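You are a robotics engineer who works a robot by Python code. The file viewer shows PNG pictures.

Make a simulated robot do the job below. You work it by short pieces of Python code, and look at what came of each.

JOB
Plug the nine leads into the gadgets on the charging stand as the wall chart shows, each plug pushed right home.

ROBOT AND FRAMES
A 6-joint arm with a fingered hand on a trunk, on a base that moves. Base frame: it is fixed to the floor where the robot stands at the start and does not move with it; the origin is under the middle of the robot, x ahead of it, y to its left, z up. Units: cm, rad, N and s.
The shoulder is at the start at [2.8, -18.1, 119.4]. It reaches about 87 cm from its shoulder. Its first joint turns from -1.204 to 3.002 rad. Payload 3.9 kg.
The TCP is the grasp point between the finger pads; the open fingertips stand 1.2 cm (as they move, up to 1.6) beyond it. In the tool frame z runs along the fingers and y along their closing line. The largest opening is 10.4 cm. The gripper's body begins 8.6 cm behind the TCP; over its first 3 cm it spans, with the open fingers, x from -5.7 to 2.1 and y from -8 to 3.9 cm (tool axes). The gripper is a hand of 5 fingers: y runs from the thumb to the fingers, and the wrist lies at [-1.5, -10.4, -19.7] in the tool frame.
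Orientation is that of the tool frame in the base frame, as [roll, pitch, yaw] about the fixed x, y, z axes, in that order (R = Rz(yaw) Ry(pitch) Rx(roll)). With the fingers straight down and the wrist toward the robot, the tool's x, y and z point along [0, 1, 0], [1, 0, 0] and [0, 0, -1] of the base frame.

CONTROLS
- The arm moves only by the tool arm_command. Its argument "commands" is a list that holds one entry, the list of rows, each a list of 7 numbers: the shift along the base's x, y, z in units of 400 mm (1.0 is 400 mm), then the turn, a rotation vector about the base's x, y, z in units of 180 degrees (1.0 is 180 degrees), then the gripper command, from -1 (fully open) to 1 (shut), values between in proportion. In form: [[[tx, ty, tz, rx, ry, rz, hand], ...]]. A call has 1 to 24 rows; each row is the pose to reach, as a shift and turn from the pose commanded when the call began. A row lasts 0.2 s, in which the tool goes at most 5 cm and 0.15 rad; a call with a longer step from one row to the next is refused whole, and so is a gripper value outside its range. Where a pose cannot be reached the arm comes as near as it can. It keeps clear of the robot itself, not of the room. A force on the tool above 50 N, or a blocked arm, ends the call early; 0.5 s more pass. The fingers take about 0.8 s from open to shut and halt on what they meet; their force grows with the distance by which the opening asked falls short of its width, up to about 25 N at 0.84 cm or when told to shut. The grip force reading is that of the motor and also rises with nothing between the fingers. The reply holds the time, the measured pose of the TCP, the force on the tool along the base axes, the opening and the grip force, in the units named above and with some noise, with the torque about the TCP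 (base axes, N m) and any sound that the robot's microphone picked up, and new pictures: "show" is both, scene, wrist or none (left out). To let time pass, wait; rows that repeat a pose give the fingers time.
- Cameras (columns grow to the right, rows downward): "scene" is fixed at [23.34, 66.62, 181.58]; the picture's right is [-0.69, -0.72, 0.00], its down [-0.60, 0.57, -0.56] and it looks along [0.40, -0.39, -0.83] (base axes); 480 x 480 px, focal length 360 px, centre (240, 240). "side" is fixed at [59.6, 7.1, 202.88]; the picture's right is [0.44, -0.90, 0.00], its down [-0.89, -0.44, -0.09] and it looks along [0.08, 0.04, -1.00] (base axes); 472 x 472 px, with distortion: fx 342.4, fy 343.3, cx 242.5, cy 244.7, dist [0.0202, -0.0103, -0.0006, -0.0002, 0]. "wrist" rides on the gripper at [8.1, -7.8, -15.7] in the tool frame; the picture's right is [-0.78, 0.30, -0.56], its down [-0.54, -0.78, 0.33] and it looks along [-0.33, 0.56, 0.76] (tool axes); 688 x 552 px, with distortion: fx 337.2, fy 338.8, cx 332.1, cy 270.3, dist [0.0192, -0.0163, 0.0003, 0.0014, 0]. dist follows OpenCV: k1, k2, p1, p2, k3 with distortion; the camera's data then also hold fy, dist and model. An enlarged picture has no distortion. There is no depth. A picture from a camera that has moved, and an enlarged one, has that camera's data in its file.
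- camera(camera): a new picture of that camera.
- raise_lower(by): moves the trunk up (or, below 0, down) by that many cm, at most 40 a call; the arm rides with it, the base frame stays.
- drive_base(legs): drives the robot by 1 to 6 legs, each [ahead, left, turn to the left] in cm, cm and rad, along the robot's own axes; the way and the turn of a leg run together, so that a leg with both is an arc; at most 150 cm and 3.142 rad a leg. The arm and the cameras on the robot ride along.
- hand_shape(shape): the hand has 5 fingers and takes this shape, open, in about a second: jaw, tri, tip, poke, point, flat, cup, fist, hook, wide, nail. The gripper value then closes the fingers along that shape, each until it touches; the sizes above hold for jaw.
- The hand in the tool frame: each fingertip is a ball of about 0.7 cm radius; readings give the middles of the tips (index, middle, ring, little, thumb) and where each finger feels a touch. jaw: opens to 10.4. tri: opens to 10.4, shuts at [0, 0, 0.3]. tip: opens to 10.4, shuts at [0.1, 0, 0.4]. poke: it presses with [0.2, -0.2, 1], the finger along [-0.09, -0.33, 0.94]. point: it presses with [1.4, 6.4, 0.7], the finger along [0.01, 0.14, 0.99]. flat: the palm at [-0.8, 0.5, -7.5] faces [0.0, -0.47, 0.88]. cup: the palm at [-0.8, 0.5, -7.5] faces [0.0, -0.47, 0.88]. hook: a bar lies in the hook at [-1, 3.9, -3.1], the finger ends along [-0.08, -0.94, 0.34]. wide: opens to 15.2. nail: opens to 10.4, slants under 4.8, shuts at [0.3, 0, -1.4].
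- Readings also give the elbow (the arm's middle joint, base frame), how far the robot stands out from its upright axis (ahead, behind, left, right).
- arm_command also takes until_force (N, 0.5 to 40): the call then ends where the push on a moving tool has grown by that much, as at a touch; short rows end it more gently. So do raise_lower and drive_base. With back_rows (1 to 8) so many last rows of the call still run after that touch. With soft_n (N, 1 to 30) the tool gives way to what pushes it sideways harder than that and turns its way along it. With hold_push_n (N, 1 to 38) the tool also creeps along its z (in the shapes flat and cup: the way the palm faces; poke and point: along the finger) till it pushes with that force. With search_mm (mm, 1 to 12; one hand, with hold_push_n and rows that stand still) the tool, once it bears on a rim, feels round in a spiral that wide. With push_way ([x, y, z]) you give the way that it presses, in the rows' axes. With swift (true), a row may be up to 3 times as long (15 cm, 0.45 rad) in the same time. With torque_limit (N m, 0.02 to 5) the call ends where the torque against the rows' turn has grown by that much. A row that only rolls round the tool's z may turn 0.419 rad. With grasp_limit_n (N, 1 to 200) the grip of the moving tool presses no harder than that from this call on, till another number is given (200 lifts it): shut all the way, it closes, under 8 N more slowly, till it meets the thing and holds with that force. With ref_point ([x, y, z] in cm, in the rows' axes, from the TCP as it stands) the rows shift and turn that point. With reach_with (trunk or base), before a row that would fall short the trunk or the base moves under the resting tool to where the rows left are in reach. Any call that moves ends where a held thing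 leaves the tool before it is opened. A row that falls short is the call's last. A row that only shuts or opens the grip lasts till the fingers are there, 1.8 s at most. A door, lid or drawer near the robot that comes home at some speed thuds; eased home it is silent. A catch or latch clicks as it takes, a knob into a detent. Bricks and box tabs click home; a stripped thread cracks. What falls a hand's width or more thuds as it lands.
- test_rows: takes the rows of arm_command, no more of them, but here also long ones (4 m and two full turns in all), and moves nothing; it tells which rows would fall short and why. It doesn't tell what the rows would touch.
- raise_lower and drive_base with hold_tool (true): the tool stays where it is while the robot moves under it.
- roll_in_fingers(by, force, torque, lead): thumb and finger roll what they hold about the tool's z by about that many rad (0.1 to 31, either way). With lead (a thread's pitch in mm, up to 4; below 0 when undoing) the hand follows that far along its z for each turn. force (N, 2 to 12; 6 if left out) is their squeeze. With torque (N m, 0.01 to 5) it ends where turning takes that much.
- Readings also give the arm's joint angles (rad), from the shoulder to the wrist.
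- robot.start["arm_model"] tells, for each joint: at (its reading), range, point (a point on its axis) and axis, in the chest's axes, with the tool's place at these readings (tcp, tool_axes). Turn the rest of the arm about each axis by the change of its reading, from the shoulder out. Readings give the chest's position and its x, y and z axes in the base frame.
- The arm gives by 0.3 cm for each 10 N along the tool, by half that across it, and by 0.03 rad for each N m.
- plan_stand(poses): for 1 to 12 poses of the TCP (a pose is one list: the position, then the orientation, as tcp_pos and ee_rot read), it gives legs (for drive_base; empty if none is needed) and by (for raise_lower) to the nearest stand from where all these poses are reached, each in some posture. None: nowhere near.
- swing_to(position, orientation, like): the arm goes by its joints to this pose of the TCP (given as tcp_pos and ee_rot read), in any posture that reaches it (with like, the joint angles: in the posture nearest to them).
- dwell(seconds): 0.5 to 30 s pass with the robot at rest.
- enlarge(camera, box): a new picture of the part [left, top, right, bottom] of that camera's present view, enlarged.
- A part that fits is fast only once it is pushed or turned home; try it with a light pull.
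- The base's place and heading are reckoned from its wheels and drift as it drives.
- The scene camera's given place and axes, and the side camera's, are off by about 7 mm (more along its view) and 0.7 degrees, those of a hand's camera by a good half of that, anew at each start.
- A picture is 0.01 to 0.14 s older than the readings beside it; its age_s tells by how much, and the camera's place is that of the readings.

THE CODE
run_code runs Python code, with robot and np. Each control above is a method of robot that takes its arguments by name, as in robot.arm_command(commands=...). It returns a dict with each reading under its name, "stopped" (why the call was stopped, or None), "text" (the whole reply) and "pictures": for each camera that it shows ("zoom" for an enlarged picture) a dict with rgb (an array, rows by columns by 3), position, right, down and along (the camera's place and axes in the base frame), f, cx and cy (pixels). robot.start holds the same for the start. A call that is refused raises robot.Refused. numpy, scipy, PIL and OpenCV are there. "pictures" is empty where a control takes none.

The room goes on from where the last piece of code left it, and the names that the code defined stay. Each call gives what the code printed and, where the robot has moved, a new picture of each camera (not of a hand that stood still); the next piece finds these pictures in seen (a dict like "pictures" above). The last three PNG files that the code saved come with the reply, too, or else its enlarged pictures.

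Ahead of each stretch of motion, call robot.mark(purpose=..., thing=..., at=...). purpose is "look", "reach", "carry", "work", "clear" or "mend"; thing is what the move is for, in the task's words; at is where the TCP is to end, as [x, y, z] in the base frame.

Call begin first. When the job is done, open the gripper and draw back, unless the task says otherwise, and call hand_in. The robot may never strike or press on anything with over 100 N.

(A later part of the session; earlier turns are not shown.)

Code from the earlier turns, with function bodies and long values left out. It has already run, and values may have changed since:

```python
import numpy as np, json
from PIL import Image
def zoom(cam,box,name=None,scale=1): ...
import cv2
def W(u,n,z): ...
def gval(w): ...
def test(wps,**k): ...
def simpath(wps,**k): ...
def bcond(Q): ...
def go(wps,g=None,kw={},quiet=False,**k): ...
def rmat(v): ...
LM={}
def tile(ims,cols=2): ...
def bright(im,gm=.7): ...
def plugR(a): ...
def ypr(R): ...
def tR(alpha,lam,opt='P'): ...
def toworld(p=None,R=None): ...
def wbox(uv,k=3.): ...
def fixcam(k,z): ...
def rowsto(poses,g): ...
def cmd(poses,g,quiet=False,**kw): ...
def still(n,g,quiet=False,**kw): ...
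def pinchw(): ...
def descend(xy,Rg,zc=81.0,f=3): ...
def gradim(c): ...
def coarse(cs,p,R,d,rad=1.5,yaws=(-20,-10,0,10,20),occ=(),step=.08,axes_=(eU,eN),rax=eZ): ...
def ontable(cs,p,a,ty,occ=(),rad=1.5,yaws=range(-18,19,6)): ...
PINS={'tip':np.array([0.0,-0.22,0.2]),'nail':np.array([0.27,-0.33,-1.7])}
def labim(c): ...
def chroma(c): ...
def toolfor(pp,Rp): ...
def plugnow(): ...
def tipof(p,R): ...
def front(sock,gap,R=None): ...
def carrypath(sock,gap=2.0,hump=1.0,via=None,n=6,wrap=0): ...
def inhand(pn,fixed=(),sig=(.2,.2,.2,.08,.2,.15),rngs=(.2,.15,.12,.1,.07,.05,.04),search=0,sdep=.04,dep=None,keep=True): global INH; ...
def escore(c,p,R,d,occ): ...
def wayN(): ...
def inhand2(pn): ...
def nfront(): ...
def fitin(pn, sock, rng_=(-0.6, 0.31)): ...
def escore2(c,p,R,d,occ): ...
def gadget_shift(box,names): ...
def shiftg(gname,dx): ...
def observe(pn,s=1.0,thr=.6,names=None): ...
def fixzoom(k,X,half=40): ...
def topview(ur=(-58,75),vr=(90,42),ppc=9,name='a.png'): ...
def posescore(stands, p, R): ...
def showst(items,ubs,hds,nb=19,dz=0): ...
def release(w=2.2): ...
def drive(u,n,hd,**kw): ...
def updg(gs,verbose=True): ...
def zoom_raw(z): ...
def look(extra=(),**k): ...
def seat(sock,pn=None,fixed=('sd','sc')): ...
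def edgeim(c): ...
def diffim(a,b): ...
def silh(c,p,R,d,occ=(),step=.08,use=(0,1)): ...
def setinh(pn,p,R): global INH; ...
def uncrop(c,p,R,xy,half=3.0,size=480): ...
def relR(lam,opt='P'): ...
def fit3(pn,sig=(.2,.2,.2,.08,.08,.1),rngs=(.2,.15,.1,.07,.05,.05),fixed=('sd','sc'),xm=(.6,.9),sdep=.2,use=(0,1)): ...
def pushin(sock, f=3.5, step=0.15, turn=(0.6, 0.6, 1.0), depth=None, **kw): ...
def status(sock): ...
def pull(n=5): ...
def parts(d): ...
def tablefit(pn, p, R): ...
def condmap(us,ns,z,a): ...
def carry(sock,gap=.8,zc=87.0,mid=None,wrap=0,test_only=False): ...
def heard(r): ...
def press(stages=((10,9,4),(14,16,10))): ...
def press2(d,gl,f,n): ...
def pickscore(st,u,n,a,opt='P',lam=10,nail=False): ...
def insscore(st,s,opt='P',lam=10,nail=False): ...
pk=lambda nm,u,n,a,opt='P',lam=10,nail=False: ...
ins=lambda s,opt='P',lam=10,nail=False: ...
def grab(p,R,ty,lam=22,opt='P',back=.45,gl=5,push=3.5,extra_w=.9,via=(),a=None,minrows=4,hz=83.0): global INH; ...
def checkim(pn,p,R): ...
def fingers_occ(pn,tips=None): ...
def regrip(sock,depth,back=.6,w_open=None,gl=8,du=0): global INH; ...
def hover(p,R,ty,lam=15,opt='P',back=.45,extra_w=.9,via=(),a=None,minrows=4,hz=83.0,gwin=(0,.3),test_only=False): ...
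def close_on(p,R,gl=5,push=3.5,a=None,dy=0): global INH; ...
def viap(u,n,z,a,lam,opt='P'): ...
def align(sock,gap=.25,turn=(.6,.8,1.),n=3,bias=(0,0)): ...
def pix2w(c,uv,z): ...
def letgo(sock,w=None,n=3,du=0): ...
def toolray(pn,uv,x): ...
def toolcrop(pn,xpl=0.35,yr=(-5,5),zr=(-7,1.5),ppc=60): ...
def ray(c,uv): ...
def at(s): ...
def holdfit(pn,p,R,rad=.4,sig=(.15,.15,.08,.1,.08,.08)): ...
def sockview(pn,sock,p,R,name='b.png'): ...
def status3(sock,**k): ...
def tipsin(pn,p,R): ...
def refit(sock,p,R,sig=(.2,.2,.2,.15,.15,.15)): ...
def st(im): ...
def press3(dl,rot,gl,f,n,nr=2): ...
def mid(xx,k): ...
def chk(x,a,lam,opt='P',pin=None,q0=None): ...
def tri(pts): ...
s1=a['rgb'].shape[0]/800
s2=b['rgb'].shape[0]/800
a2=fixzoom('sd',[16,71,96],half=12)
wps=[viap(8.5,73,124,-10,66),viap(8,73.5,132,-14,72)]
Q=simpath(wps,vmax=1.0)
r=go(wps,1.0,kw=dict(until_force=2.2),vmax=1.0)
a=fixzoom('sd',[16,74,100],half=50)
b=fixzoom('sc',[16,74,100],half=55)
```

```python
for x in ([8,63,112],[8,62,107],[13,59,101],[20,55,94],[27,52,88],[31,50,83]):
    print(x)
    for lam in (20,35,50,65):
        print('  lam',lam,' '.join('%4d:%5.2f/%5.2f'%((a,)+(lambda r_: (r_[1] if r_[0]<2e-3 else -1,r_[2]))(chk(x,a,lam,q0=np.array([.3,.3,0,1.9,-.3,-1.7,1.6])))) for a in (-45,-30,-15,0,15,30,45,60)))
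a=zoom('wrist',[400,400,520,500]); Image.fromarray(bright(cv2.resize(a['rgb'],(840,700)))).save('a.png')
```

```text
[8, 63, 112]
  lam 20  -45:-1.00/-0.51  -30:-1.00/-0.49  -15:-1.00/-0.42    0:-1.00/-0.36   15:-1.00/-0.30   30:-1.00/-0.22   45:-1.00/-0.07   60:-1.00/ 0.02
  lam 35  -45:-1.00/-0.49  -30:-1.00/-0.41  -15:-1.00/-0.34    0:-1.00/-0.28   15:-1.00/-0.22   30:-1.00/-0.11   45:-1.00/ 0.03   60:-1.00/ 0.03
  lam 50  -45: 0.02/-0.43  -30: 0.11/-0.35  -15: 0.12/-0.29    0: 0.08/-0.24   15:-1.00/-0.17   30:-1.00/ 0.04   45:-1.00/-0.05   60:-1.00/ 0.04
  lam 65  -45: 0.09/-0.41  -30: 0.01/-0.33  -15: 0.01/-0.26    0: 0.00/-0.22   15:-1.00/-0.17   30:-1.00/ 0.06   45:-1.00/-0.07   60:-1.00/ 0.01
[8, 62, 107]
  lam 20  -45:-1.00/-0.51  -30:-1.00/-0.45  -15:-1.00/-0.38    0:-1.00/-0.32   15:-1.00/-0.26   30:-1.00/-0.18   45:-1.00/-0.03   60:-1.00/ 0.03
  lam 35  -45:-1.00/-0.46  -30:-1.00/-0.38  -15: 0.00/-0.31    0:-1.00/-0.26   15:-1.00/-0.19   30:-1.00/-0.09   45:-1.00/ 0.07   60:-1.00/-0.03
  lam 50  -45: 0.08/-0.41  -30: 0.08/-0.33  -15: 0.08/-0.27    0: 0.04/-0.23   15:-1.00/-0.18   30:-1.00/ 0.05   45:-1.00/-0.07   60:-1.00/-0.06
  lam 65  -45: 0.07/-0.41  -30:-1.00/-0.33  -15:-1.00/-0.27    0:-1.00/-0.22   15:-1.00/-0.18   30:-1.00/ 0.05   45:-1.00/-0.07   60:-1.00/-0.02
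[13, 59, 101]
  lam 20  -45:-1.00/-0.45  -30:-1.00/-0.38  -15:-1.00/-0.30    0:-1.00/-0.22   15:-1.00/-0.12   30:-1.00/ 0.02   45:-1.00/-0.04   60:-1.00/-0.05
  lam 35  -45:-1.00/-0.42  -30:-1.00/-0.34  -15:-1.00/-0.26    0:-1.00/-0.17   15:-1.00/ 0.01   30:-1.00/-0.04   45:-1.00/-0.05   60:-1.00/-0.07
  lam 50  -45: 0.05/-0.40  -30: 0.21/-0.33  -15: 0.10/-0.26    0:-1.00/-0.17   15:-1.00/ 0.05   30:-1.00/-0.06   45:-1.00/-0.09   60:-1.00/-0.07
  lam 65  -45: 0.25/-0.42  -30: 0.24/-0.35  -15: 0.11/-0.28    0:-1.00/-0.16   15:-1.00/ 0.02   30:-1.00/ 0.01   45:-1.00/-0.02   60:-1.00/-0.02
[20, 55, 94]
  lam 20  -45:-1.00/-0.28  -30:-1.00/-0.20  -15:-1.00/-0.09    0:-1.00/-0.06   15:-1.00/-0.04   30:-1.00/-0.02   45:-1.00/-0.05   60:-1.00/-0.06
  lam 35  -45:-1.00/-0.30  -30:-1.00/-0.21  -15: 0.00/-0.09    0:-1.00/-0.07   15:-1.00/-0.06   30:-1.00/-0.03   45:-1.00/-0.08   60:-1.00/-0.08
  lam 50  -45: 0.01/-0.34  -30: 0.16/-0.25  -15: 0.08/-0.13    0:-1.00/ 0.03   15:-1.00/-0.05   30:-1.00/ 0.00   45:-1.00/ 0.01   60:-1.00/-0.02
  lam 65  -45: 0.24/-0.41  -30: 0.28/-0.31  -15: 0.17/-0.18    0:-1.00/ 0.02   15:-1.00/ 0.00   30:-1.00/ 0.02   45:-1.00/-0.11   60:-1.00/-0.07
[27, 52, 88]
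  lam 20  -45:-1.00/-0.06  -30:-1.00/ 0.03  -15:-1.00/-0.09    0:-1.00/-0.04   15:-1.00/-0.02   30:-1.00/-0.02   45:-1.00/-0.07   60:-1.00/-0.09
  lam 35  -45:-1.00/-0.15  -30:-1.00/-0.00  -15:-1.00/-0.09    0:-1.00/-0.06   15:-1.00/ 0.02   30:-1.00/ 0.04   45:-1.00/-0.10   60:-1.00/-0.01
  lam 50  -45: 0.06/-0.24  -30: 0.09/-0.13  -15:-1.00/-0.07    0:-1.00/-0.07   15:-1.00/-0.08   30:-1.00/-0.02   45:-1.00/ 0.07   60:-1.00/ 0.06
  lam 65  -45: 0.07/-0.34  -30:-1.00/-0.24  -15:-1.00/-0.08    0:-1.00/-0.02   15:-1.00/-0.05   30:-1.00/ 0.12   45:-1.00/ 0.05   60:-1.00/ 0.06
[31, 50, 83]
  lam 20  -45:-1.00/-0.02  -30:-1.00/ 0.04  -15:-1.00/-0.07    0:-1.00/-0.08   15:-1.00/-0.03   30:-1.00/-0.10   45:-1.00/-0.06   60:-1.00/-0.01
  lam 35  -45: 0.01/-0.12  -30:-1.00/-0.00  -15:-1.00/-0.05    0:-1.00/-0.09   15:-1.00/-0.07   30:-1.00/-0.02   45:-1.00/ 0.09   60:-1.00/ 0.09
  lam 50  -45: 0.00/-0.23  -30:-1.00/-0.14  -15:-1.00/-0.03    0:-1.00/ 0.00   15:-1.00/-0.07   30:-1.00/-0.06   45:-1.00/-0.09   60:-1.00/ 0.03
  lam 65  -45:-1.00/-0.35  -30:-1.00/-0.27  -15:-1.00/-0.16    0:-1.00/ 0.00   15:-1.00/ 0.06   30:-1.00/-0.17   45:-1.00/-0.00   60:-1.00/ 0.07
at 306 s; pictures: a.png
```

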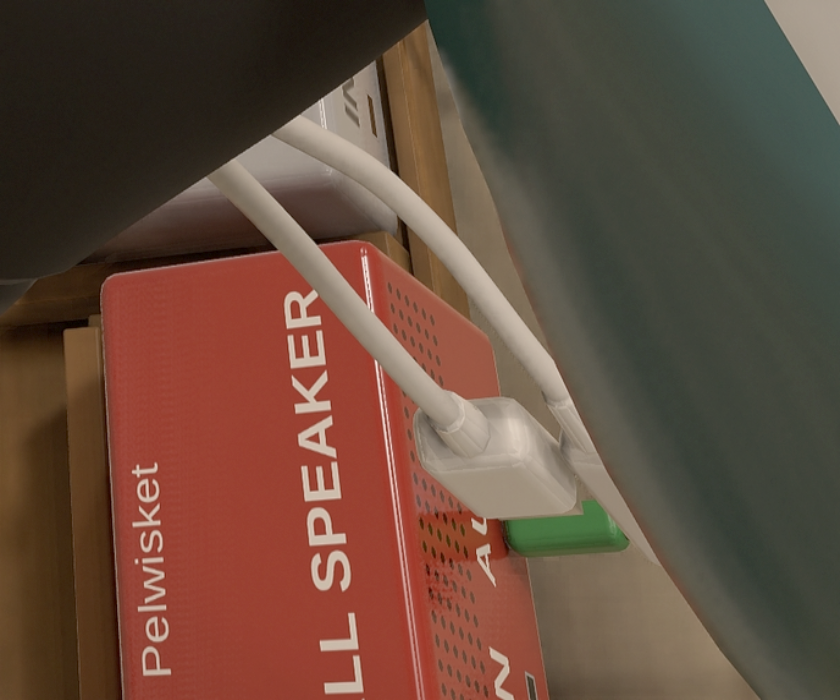

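```python
def tRr(a,lam,roll,opt='P'): return rmat(np.radians(roll)*plugR(a)[:,0])@tR(a,lam,opt)
def ps(nm,x,Rr,pin=None): 
    pin=PINS['nail'] if pin is None else pin
    return (nm,lambda st:posescore(st,np.array(x,float)-Rr@pin,Rr))
ubs=list(range(-30,6,3)); hds=[0,6,12,18,25]
items=[ps('RDC r-22',[52.1,81.2,84.3],tRr(0,18,-22)),ps('RDC r-35',[52.1,81.2,84.3],tRr(0,18,-35)),ps('RDCpre',[50,77,86],tRr(0,18,-22)),ps('Dpick',[5,76,81],tR(90,15)),ps('PIN',[22.2,81.2,84.3],tR(0,18)),ps('PBB',[31.5,80,84.3],tR(0,25)),ps('SPpush',[11,80,86],tR(0,30))]
showst(items,ubs,hds,nb=19.5)
items=[ps('hang',[7,62,107],tR(-20,50)),ps('mid',[18,58,95],tR(-20,45)),ps('end',[29,55,85],tR(-20,35)),ps('end2',[29,59,86],tR(-30,45)),ps('pickC',[7,60,81],tR(70,18)),ps('C4',[-2.45,81,84.3],tR(0,18)),ps('SIN',[9.9,81,84.3],tR(0,18))]
showst(items,ubs,hds,nb=19.5); showst(items,ubs,hds,nb=12)
m,im=topview((-12,45),(42,90),18,'top.png')
```

```text
ub -30 .. 3 nb 19.5 dz 0
    RDC r-22     RDC r-35     RDCpre       Dpick        PIN          PBB          SPpush      
  0 ........0245 .........023 .....2467899 99999976421. 567889876432 246799999875 998764320...
  6 .......13567 ........1345 ....24678999 999999986531 788999998754 467899999998 99998754210.
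 12 ......135678 .......13566 ...146778899 788999999754 788998877776 567889999988 999999865321
 18 .....0356778 ......135678 ...345566778 345678999986 677887665555 555667788777 788877777643
 25 .....2455567 .....0356677 ..1332222345 ....35678999 344566544333 1...12356765 346665555566
ub -30 .. 3 nb 19.5 dz 0
    hang         mid          end          end2         pickC        C4           SIN         
  0 342......... 3445540..... .2356667741. 67888888631. 45665552.... 543210...... 8987543210..
  6 .132........ ..224440.... ....24556731 .14565567631 ..3444452... 86543210.... 999986543210
 12 ...22....... ...002330... ......333463 ...013334564 ....333341.. 7776543110.. 987777765432
 18 ....03...... ......1230.. .......22235 .....0112234 .....233331. 555555543210 776655555554
 25 ......11.... ........130. .........012 ..........01 ......022231 433333344432 665443333334
ub -30 .. 3 nb 12 dz 0
    hang         mid          end          end2         pickC        C4           SIN         
  0 5531........ 66677520.... 778887787520 999999986421 899999641... 100......... .001110.....
  6 23442....... 444455530... 345566556653 788877777753 5678889741.. 433220...... 2334433220..
 12 .012330..... ..22234531.. ....34444455 234665555555 .13567777420 66554320.... 556666554321
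 18 ....0231.... .....012342. ......222223 ....03322333 ....35667752 8877665320.. 778888776653
 25 .......121.. .........123 ........0000 .......00001 ......355665 77666666531. 778877666666
at 306 s; pictures: top.png
```

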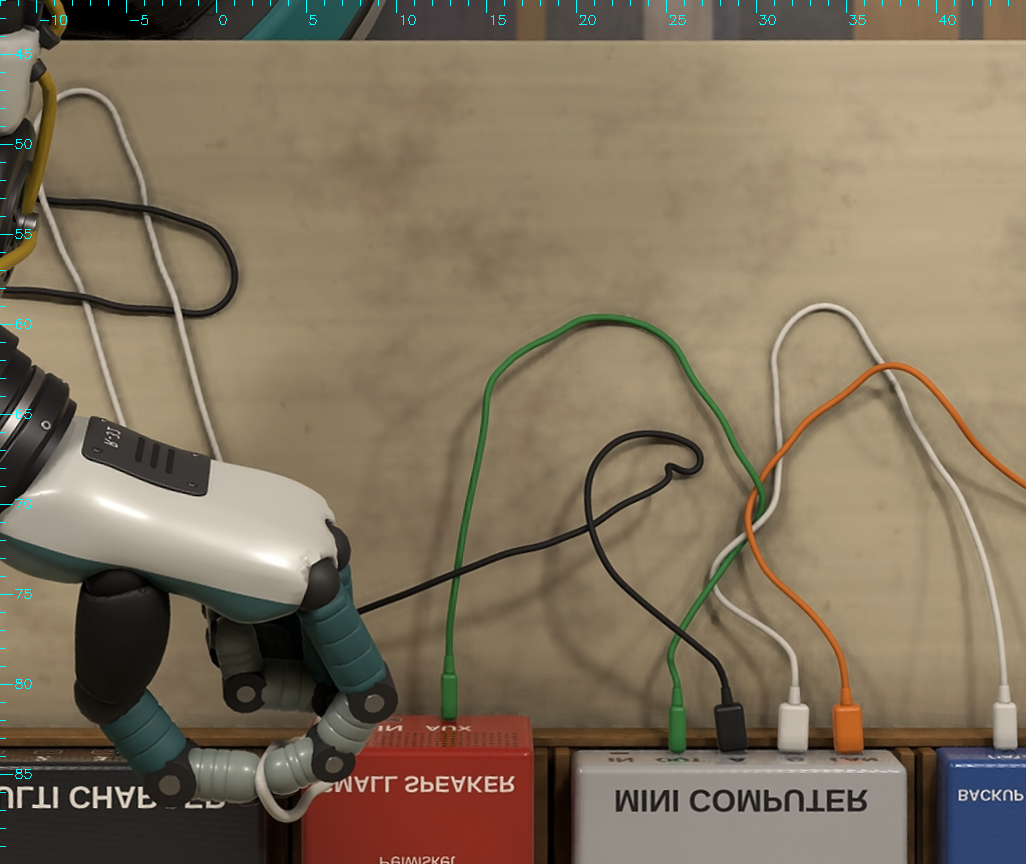

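```python
lay=[(7,62.5,107,-22,50),(8.5,63.5,105,-22,50),(15,62,102.5,-24,48),(22,59.5,96,-26,46),(27.5,57.5,89,-28,44),(29.5,56.5,85.5,-28,40)]
w0=[viap(8,68,122,-18,62),viap(7,63,112.5,-22,52)]
wl=[viap(*x) for x in lay]
Q=simpath(w0+wl); print(bcond(Q).max(),test(w0+wl))
```

```text
rows 16 err 0.0001 margin 0.02 min|j6| 1.67 maxstep 0.22 end [-0.388  0.82   2.087 -0.161 -1.719  2.739]
-0.1515721173090969 would fall short: row 5, 6, 7, 8 (row 5: the arm would meet the robot's body; short by 4.0 cm and 0.07 rad; another posture of the arm reaches the last pose; with reach_with the robot looks for a place from which the rows are in reach)
fingertips at the last pose, as now bent (base frame): [[63.2, -7.0, 85.5], [59.4, -6.1, 88.0], [57.7, -5.7, 87.5], [56.5, -5.4, 87.1], [63.2, -5.7, 85.4]]
at 306 s; pictures: scene, wrist, side
```

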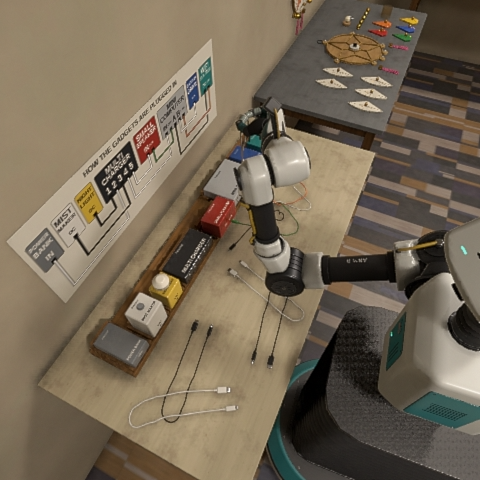

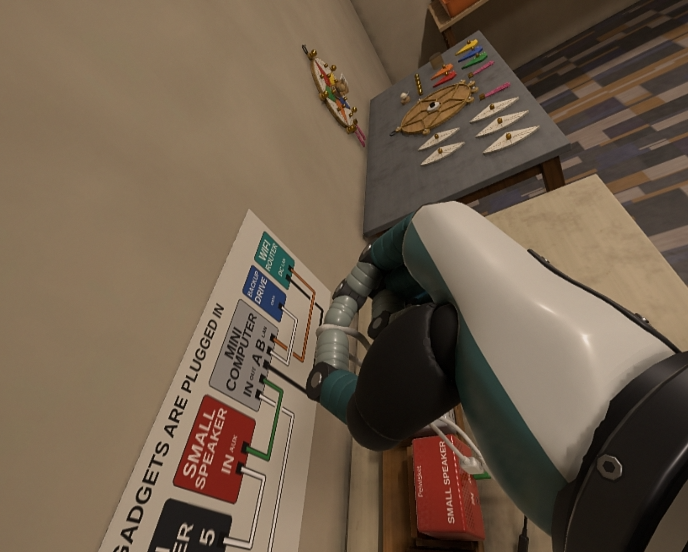

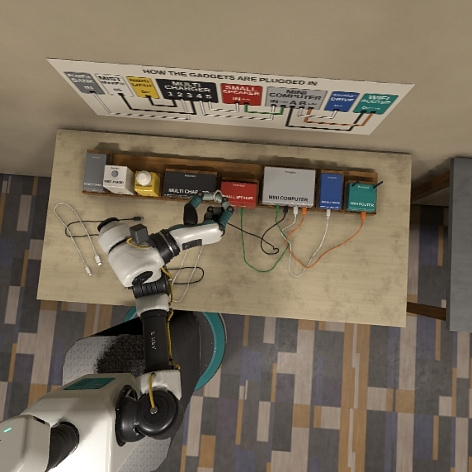

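```python
for sh in ((-1,10),(-1,14),(-5,12)):
  for nm,lay in (('steep',[(7,63,112.5,-15,50),(7,62.5,107,-15,48),(15,61,102.5,-15,44),(22,58.5,96,-15,38),(27.5,56,89,-18,30),(29.5,54.5,84.5,-20,24)]),):
    wl=[viap(x[0]+sh[0],x[1]+sh[1],*x[2:]) for x in lay]
    Q=simpath(wl); print(sh,nm,bcond(Q).max(),test(wl)[:150])
```

```text
rows 16 err 0.0001 margin 0.15 min|j6| 1.68 maxstep 0.18 end [ 0.06   0.615  1.815 -0.136 -1.779  2.144]
(-1, 10) steep -0.2643081430097946 every row is in reach
fingertips at the last pose, as now bent (base frame): [[70.3, -3.0, 84.4], [67.2, -2.7, 87.9], [65.5, -2.6, 87.9], [64.2, -2.4,
rows 16 err 0.0001 margin 0.21 min|j6| 1.68 maxstep 0.16 end [ 0.222  0.527  1.65  -0.226 -1.732  2.049]
(-1, 14) steep -0.3385760656283833 every row is in reach
fingertips at the last pose, as now bent (base frame): [[74.0, -1.6, 84.4], [70.9, -1.2, 87.9], [69.2, -1.1, 87.9], [67.9, -0.9,
rows 17 err 0.0001 margin 0.05 min|j6| 1.66 maxstep 0.13 end [ 0.172  0.439  1.768 -0.319 -1.806  2.039]
(-5, 12) steep -0.3456931318360021 would fall short: row 5, 6, 7, 8 (row 5: the arm would meet the robot's body; short by 4.1 cm and 0.07 rad; another posture of the arm reaches the las
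at 306 s; pictures: scene, wrist, side
```

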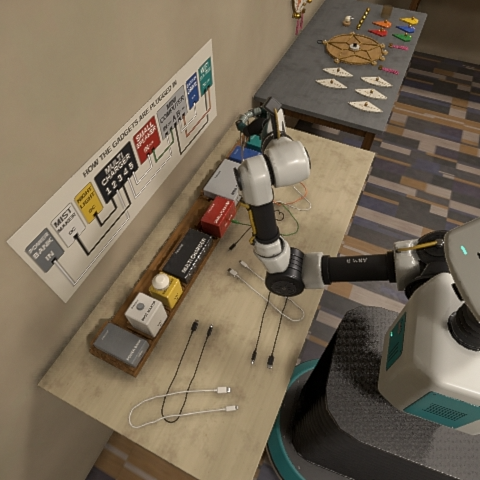

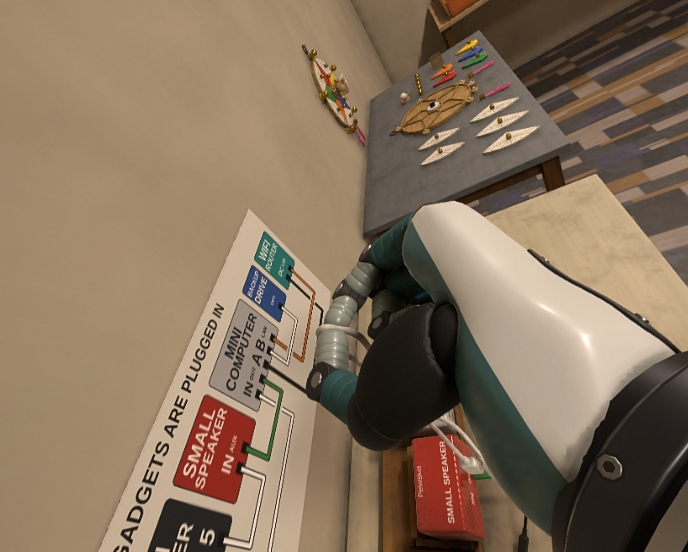

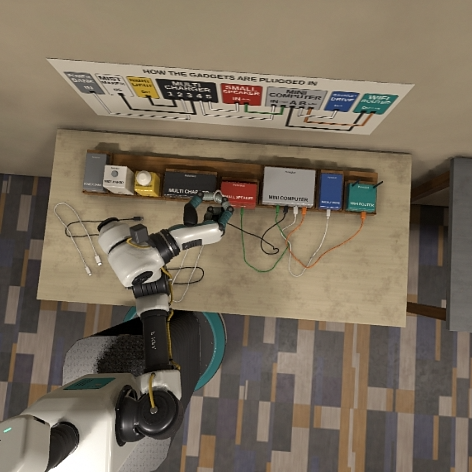

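```python
robot.mark(purpose='carry',thing='white lead 3, laid on the free front strip',at=list(W(7,62,113)))
drive(-18.8,8.7,6.1)
go([viap(7,62,112.5,-15,50)])
a=fixzoom('sd',[7,62,88],half=30); b=fixzoom('sc',[7,62,92],half=50); c=zoom('wrist',[300,330,600,552])
Image.fromarray(tile([bright(cv2.resize(x['rgb'],(600,600),interpolation=cv2.INTER_CUBIC)) for x in (a,b,c)],3)).save('a.png')
```

```text
base [-18.674   8.976] hd 6.2 None [-11.07120185866185, 0.16075823905289463, 0.0006650843716540789]
t 310.6 tcp [  6.862  62.536 111.16 ] F [ 0.441  0.579 -0.1  ] w 0.0 gf 11.7 q [ 0.745 -0.244  1.911 -1.178 -1.756  1.58 ] stop None
    ["joints allow a turn about the tool's z of: [0.349, -0.175]"]
at 312 s; pictures: scene, wrist, side, a.png
```

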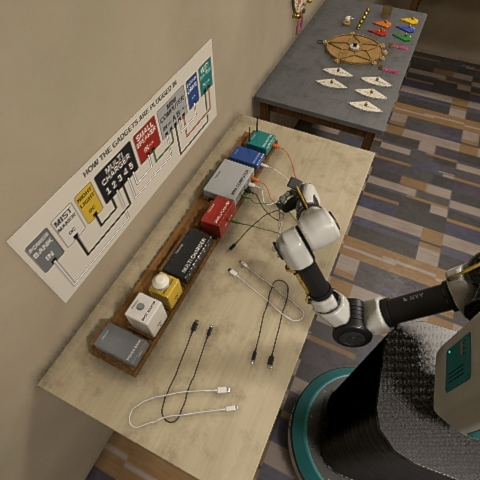

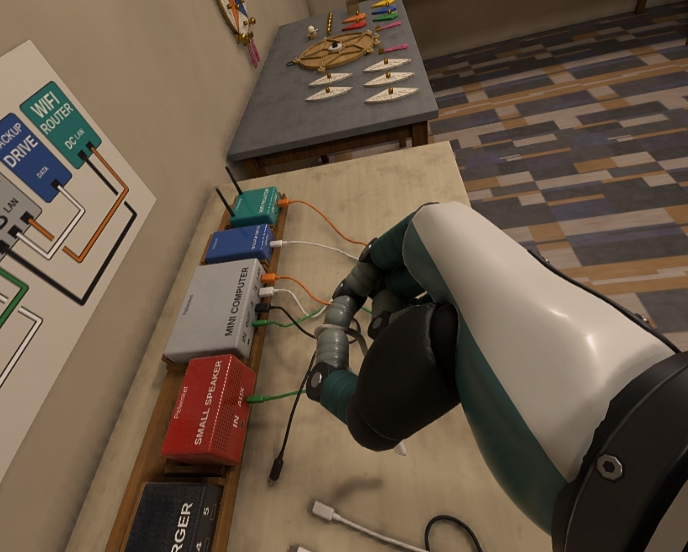

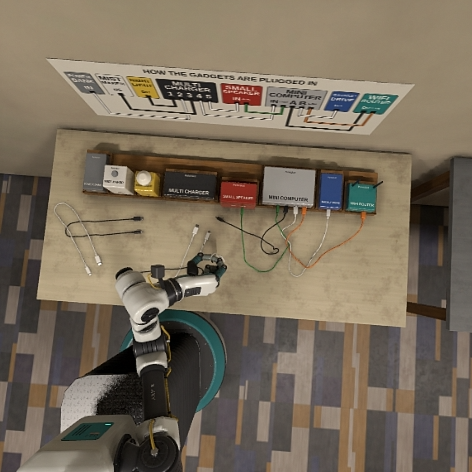

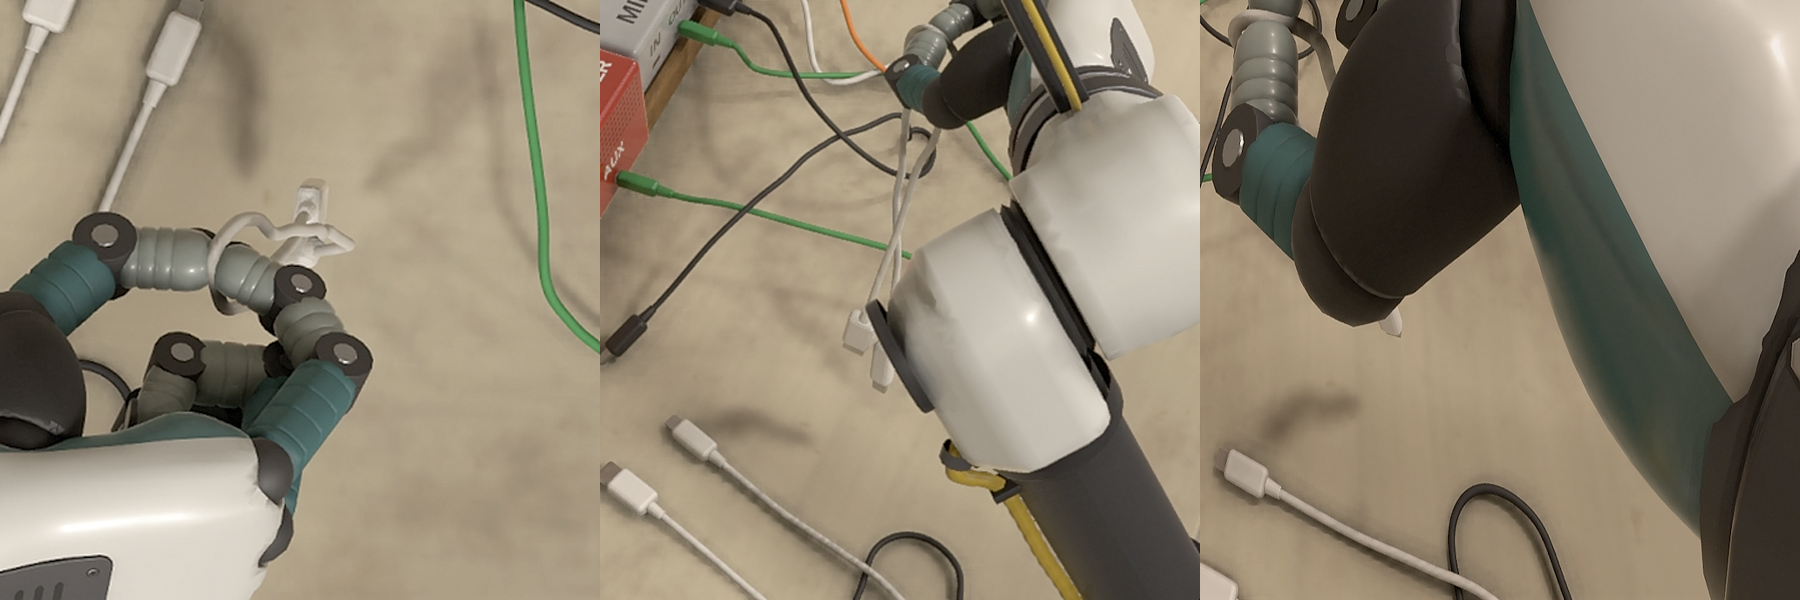

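```python
s1=a['rgb'].shape[0]/600; s2=b['rgb'].shape[0]/600
Ap=tri([(a,np.array([311,202])*s1),(b,np.array([258,332])*s2)]); Cp=tri([(a,np.array([297,254])*s1),(b,np.array([283,365])*s2)]); print(Ap,Cp,pinchw())
print(tri([(a,np.array([215,262])*s1),(b,np.array([327,33])*s2)]))
a=fixzoom('sd',Ap,half=10); b=fixzoom('sc',Ap,half=14)
Image.fromarray(tile([bright(cv2.resize(x['rgb'],(600,600),interpolation=cv2.INTER_CUBIC)) for x in (a,b)],2)).save('a.png')
```

```text
[ 7.209 64.783 87.453] [ 6.774 63.072 85.968] [  6.8    61.949 112.369]
[  6.421  62.245 112.862]
at 313 s; pictures: a.png
```

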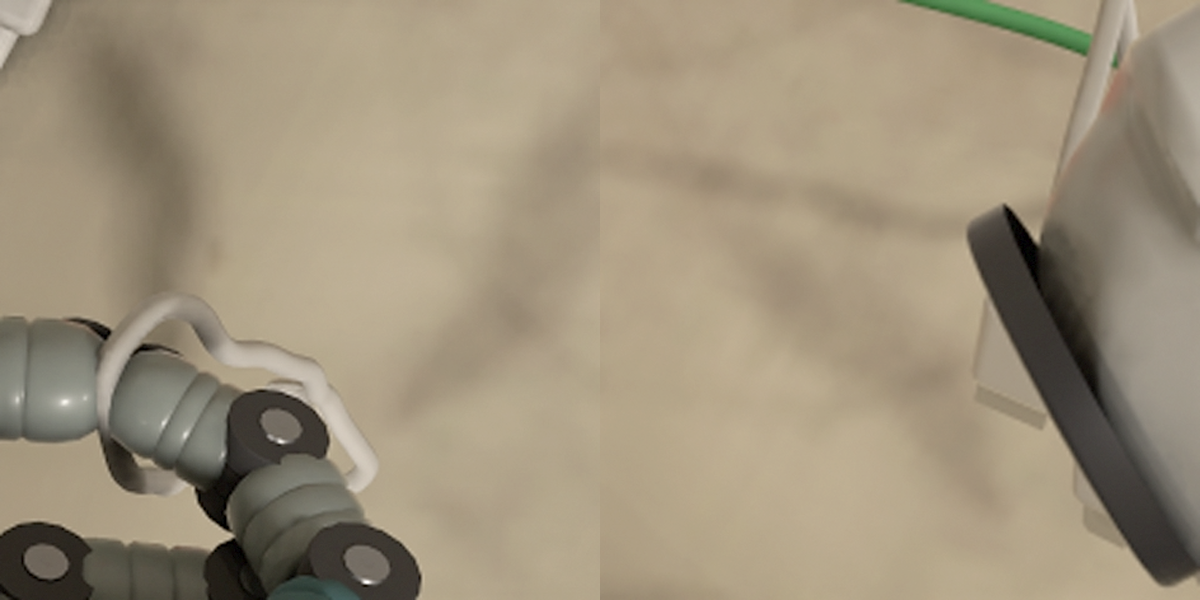

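```python
robot.mark(purpose='carry',thing='white lead 3, laid on the free front strip',at=list(W(33,55,83)))
w1=[viap(6.8,59.5,110,-15,49),viap(6.8,59.5,108.2,-15,48)]
w2=[viap(7.3,64.3,107.7,-15,48),viap(9.3,64.3,106.6,-15,47),viap(16,62.5,104.3,-15,44),viap(23.3,60,98.8,-15,38),viap(29.3,57.5,91.5,-18,30),viap(33,55.5,84.5,-20,24)]
Q=simpath(w1+w2); print(bcond(Q).max(),test(w1+w2)[:200])
go(w1+w2,1.0,vmax=1.6)
m,im=topview((-5,45),(44,84),20,'top.png')
b=fixzoom('sc',[12,62,81],half=35); Image.fromarray(bright(cv2.resize(b['rgb'],(700,700),interpolation=cv2.INTER_CUBIC))).save('a.png')
```

```text
rows 12 err 0.0001 margin 0.13 min|j6| 1.70 maxstep 0.16 end [ 0.119  0.68   1.686 -0.069 -1.697  2.131]
-0.2661302371943774 every row is in reach
fingertips at the last pose, as now bent (base frame): [[63.8, -10.7, 84.6], [60.7, -10.4, 88.1], [58.9, -10.3, 88.1], [57.6, -10.1, 88.0], [63.5, -9.5, 84.5]]
Traceback (most recent call last):
  File "code191", line 5, in <module>
    go(w1+w2,1.0,vmax=1.6)
    ~~^^^^^^^^^^^^^^^^^^^^
  File "code27", line 6, in go
    if not t.startswith('every row'): raise Exception(t)
                                      ^^^^^^^^^^^^^^^^^^
Exception: would fall short: row 3 (row 3: the arm would meet the robot's body; short by 0.3 cm and 0.0 rad; another posture of the arm reaches the last pose; with reach_with the robot looks for a place from which the rows are in reach)
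fingertips at the last pose, as now bent (base frame): [[63.8, -10.7, 84.6], [60.7, -10.4, 88.1], [58.9, -10.3, 88.1], [57.6, -10.1, 88.0], [63.5, -9.5, 84.5]]
at 313 s; pictures: scene, wrist, side
```

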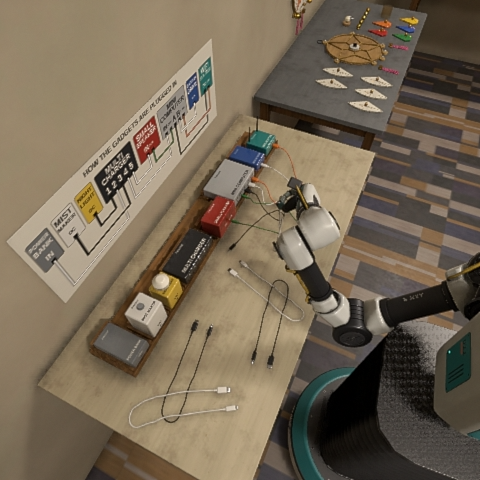

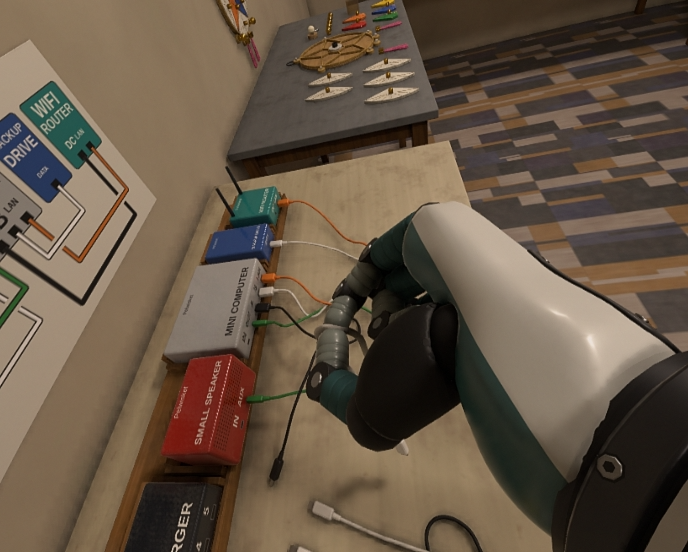

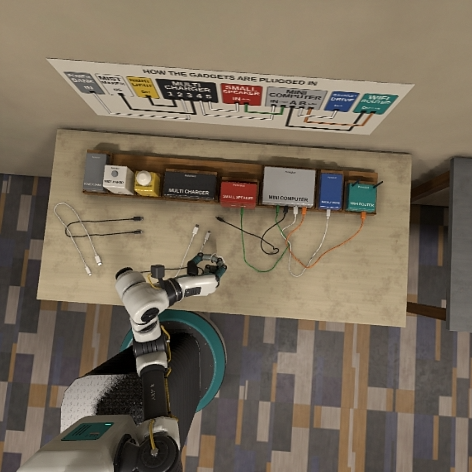

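```python
w1=[viap(7.5,60.2,110,-10,48),viap(7.5,60.2,108.2,-10,47)]
w2=[viap(8,64.8,107.7,-10,47),viap(10,64.6,106.6,-10,46),viap(16.6,62.7,104.3,-12,44),viap(23.8,60,98.8,-15,38),viap(29.8,57.5,91.5,-18,30),viap(33.5,55.5,84.5,-20,24)]
Q=simpath(w1+w2); print(bcond(Q).max())
go(w1+w2,1.0,vmax=1.6)
m,im=topview((-5,45),(44,84),20,'top.png')
b=fixzoom('sc',[12,62,81],half=35); Image.fromarray(bright(cv2.resize(b['rgb'],(700,700),interpolation=cv2.INTER_CUBIC))).save('a.png')
```

```text
rows 12 err 0.0001 margin 0.14 min|j6| 1.69 maxstep 0.14 end [ 0.116  0.693  1.679 -0.055 -1.687  2.136]
-0.260612292376595
t 321.3 tcp [33.509 55.504 83.17 ] F [ 0.186 -0.073 -0.6  ] w 0.0 gf 12.2 q [ 0.113  0.696  1.702 -0.054 -1.703  2.129] stop None
    ["joints allow a turn about the tool's z of: [0.698, -1.047]"]
at 321 s; pictures: scene, wrist, side, top.png, a.png
```

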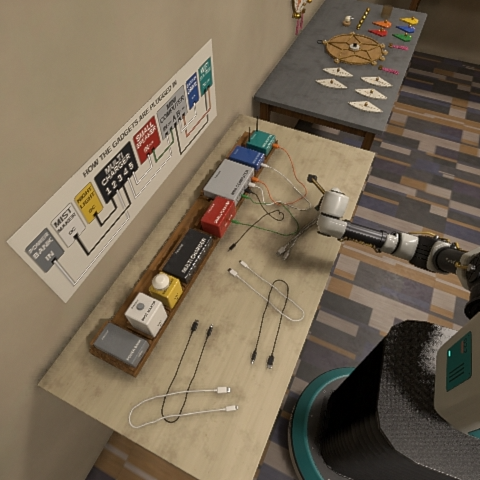

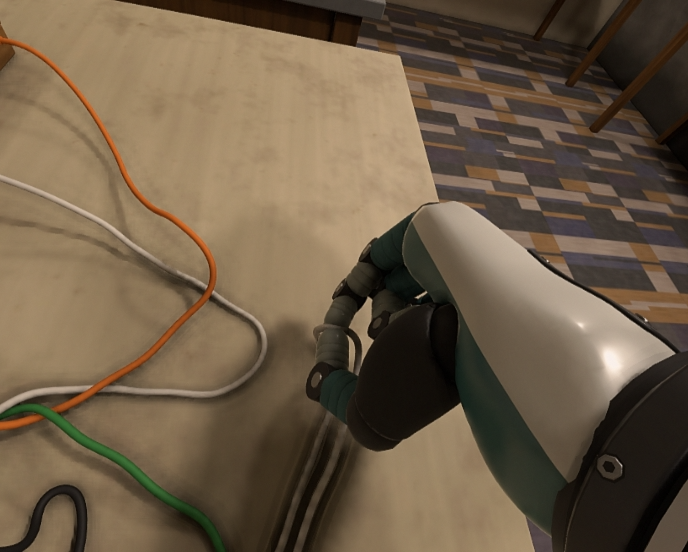

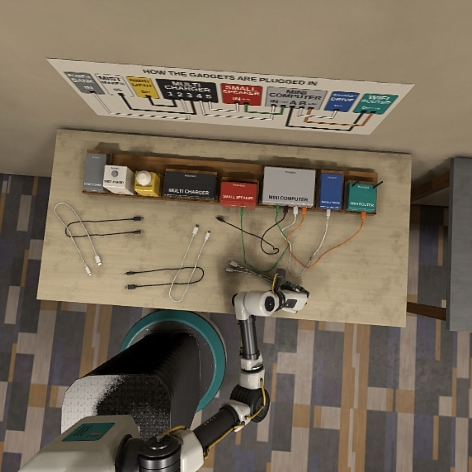

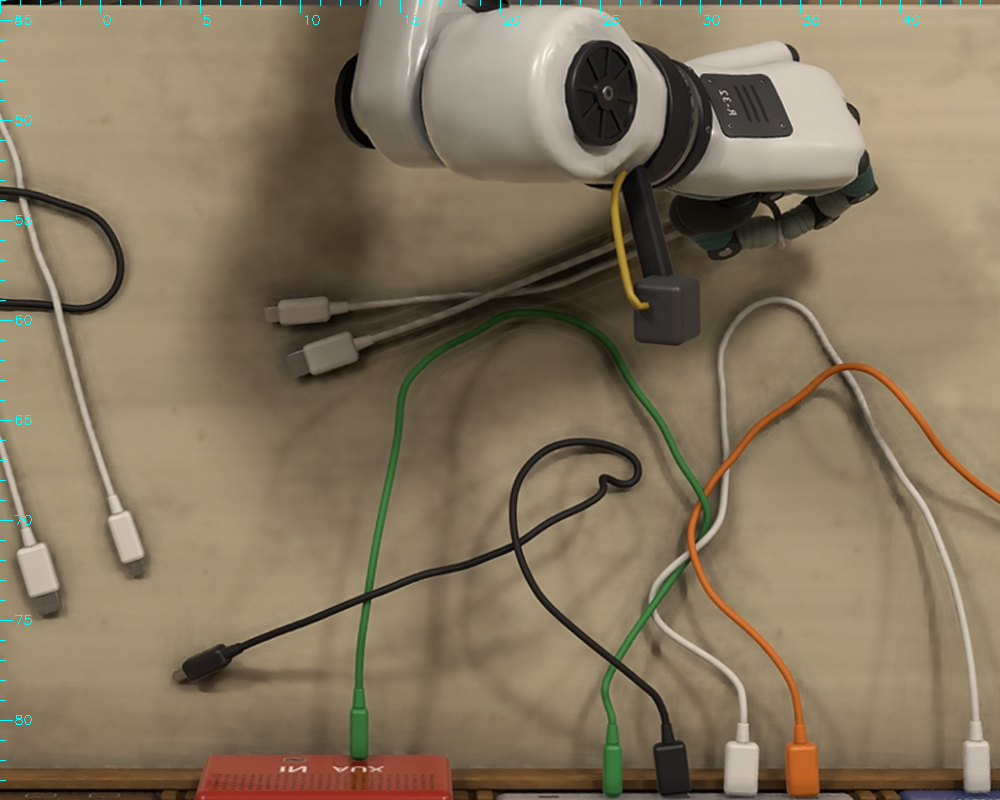

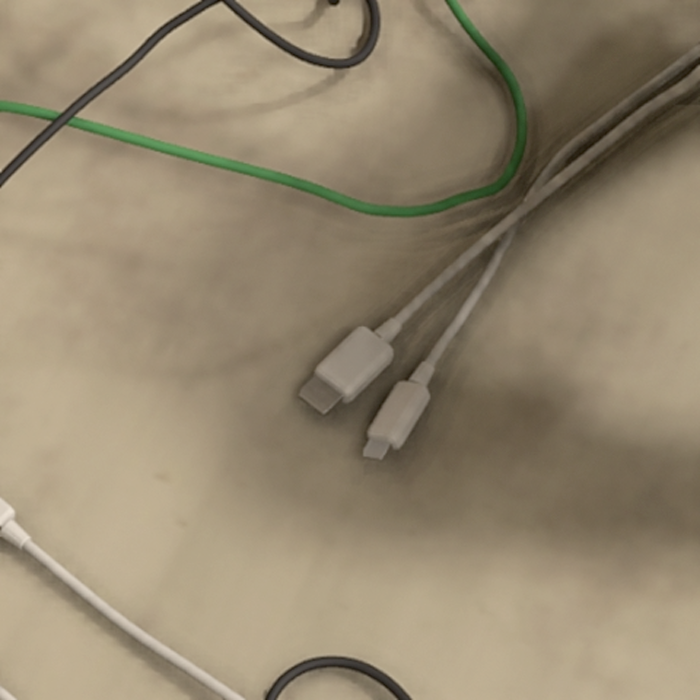

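```python
robot.mark(purpose='carry',thing='white lead 3, laid on the free front strip',at=list(W(28,55.5,80.5)))
go([viap(31.5,55.7,82.6,-20,24),viap(28,56.2,82.2,-20,24)],1.0,vmax=1.2)
m,im=topview((-5,45),(44,84),20,'top.png')
```

```text
t 323.0 tcp [27.926 56.353 80.6  ] F [0.036 0.093 0.8  ] w 0.0 gf 12.0 q [ 0.178  0.468  1.669 -0.291 -1.723  2.077] stop None
    ["joints allow a turn about the tool's z of: [0.524, -1.745]"]
at 323 s; pictures: scene, wrist, side, top.png
```

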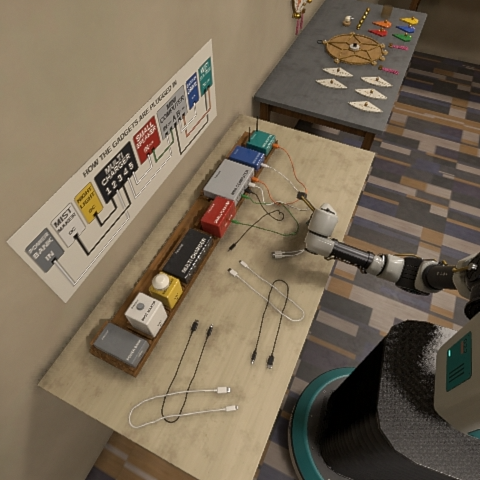

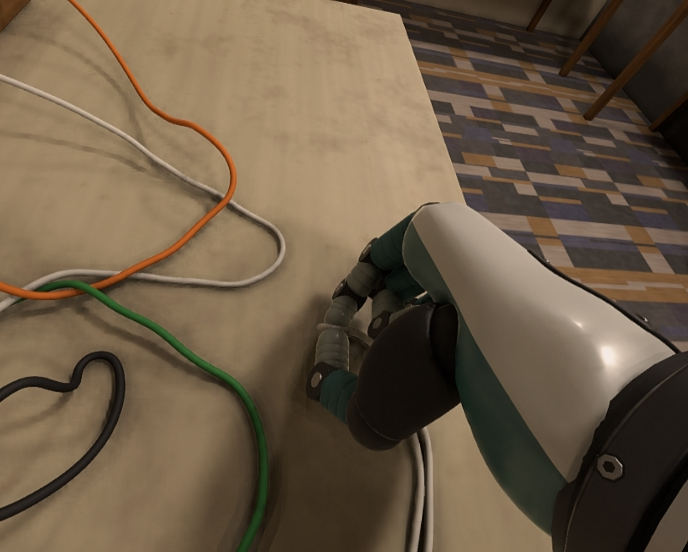

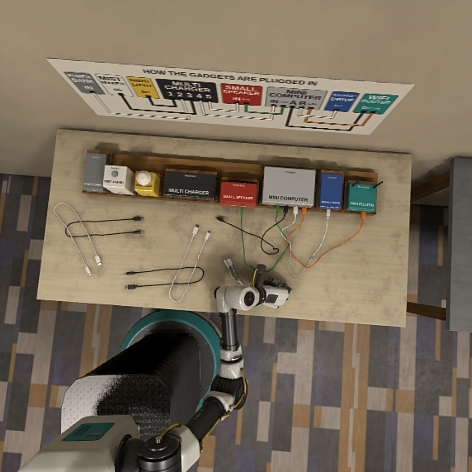

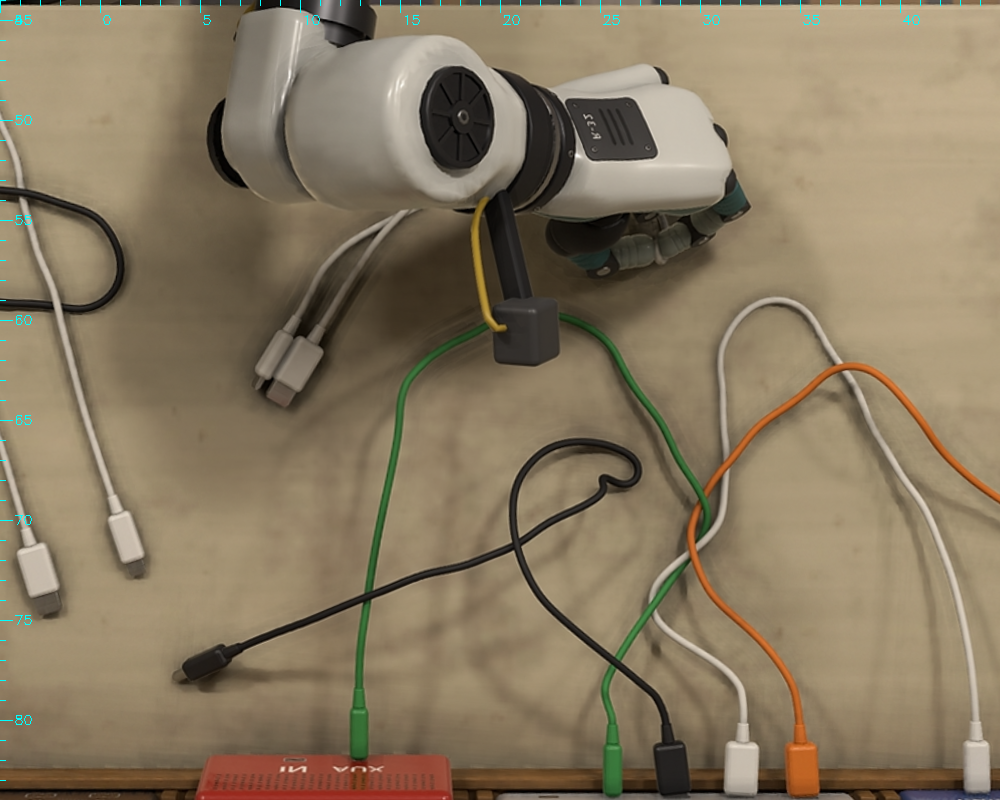

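```python
robot.mark(purpose='clear',thing='white lead 3',at=list(W(27,60,90)))
still(2,gval(2.0),quiet=True)
go([viap(27.8,56.4,85,-20,24),viap(27,61,91,-10,26)],gval(2.0))
m,im=topview((-5,45),(44,84),20,'top.png')
a=fixzoom('sd',[10,61,81],half=20); b=fixzoom('sc',[10,61,81],half=20)
Image.fromarray(tile([bright(cv2.resize(x['rgb'],(600,600),interpolation=cv2.INTER_CUBIC)) for x in (a,b)],2)).save('a.png')
```

```text
t 325.5 tcp [26.694 61.063 89.5  ] F [ 0.377 -0.684  0.5  ] w 2.13 gf 0.1 q [ 0.326  0.52   1.765 -0.225 -1.782  1.85 ] stop None
    ["joints allow a turn about the tool's z of: [0.349, -1.222]"]
at 326 s; pictures: scene, wrist, side, top.png, a.png
```

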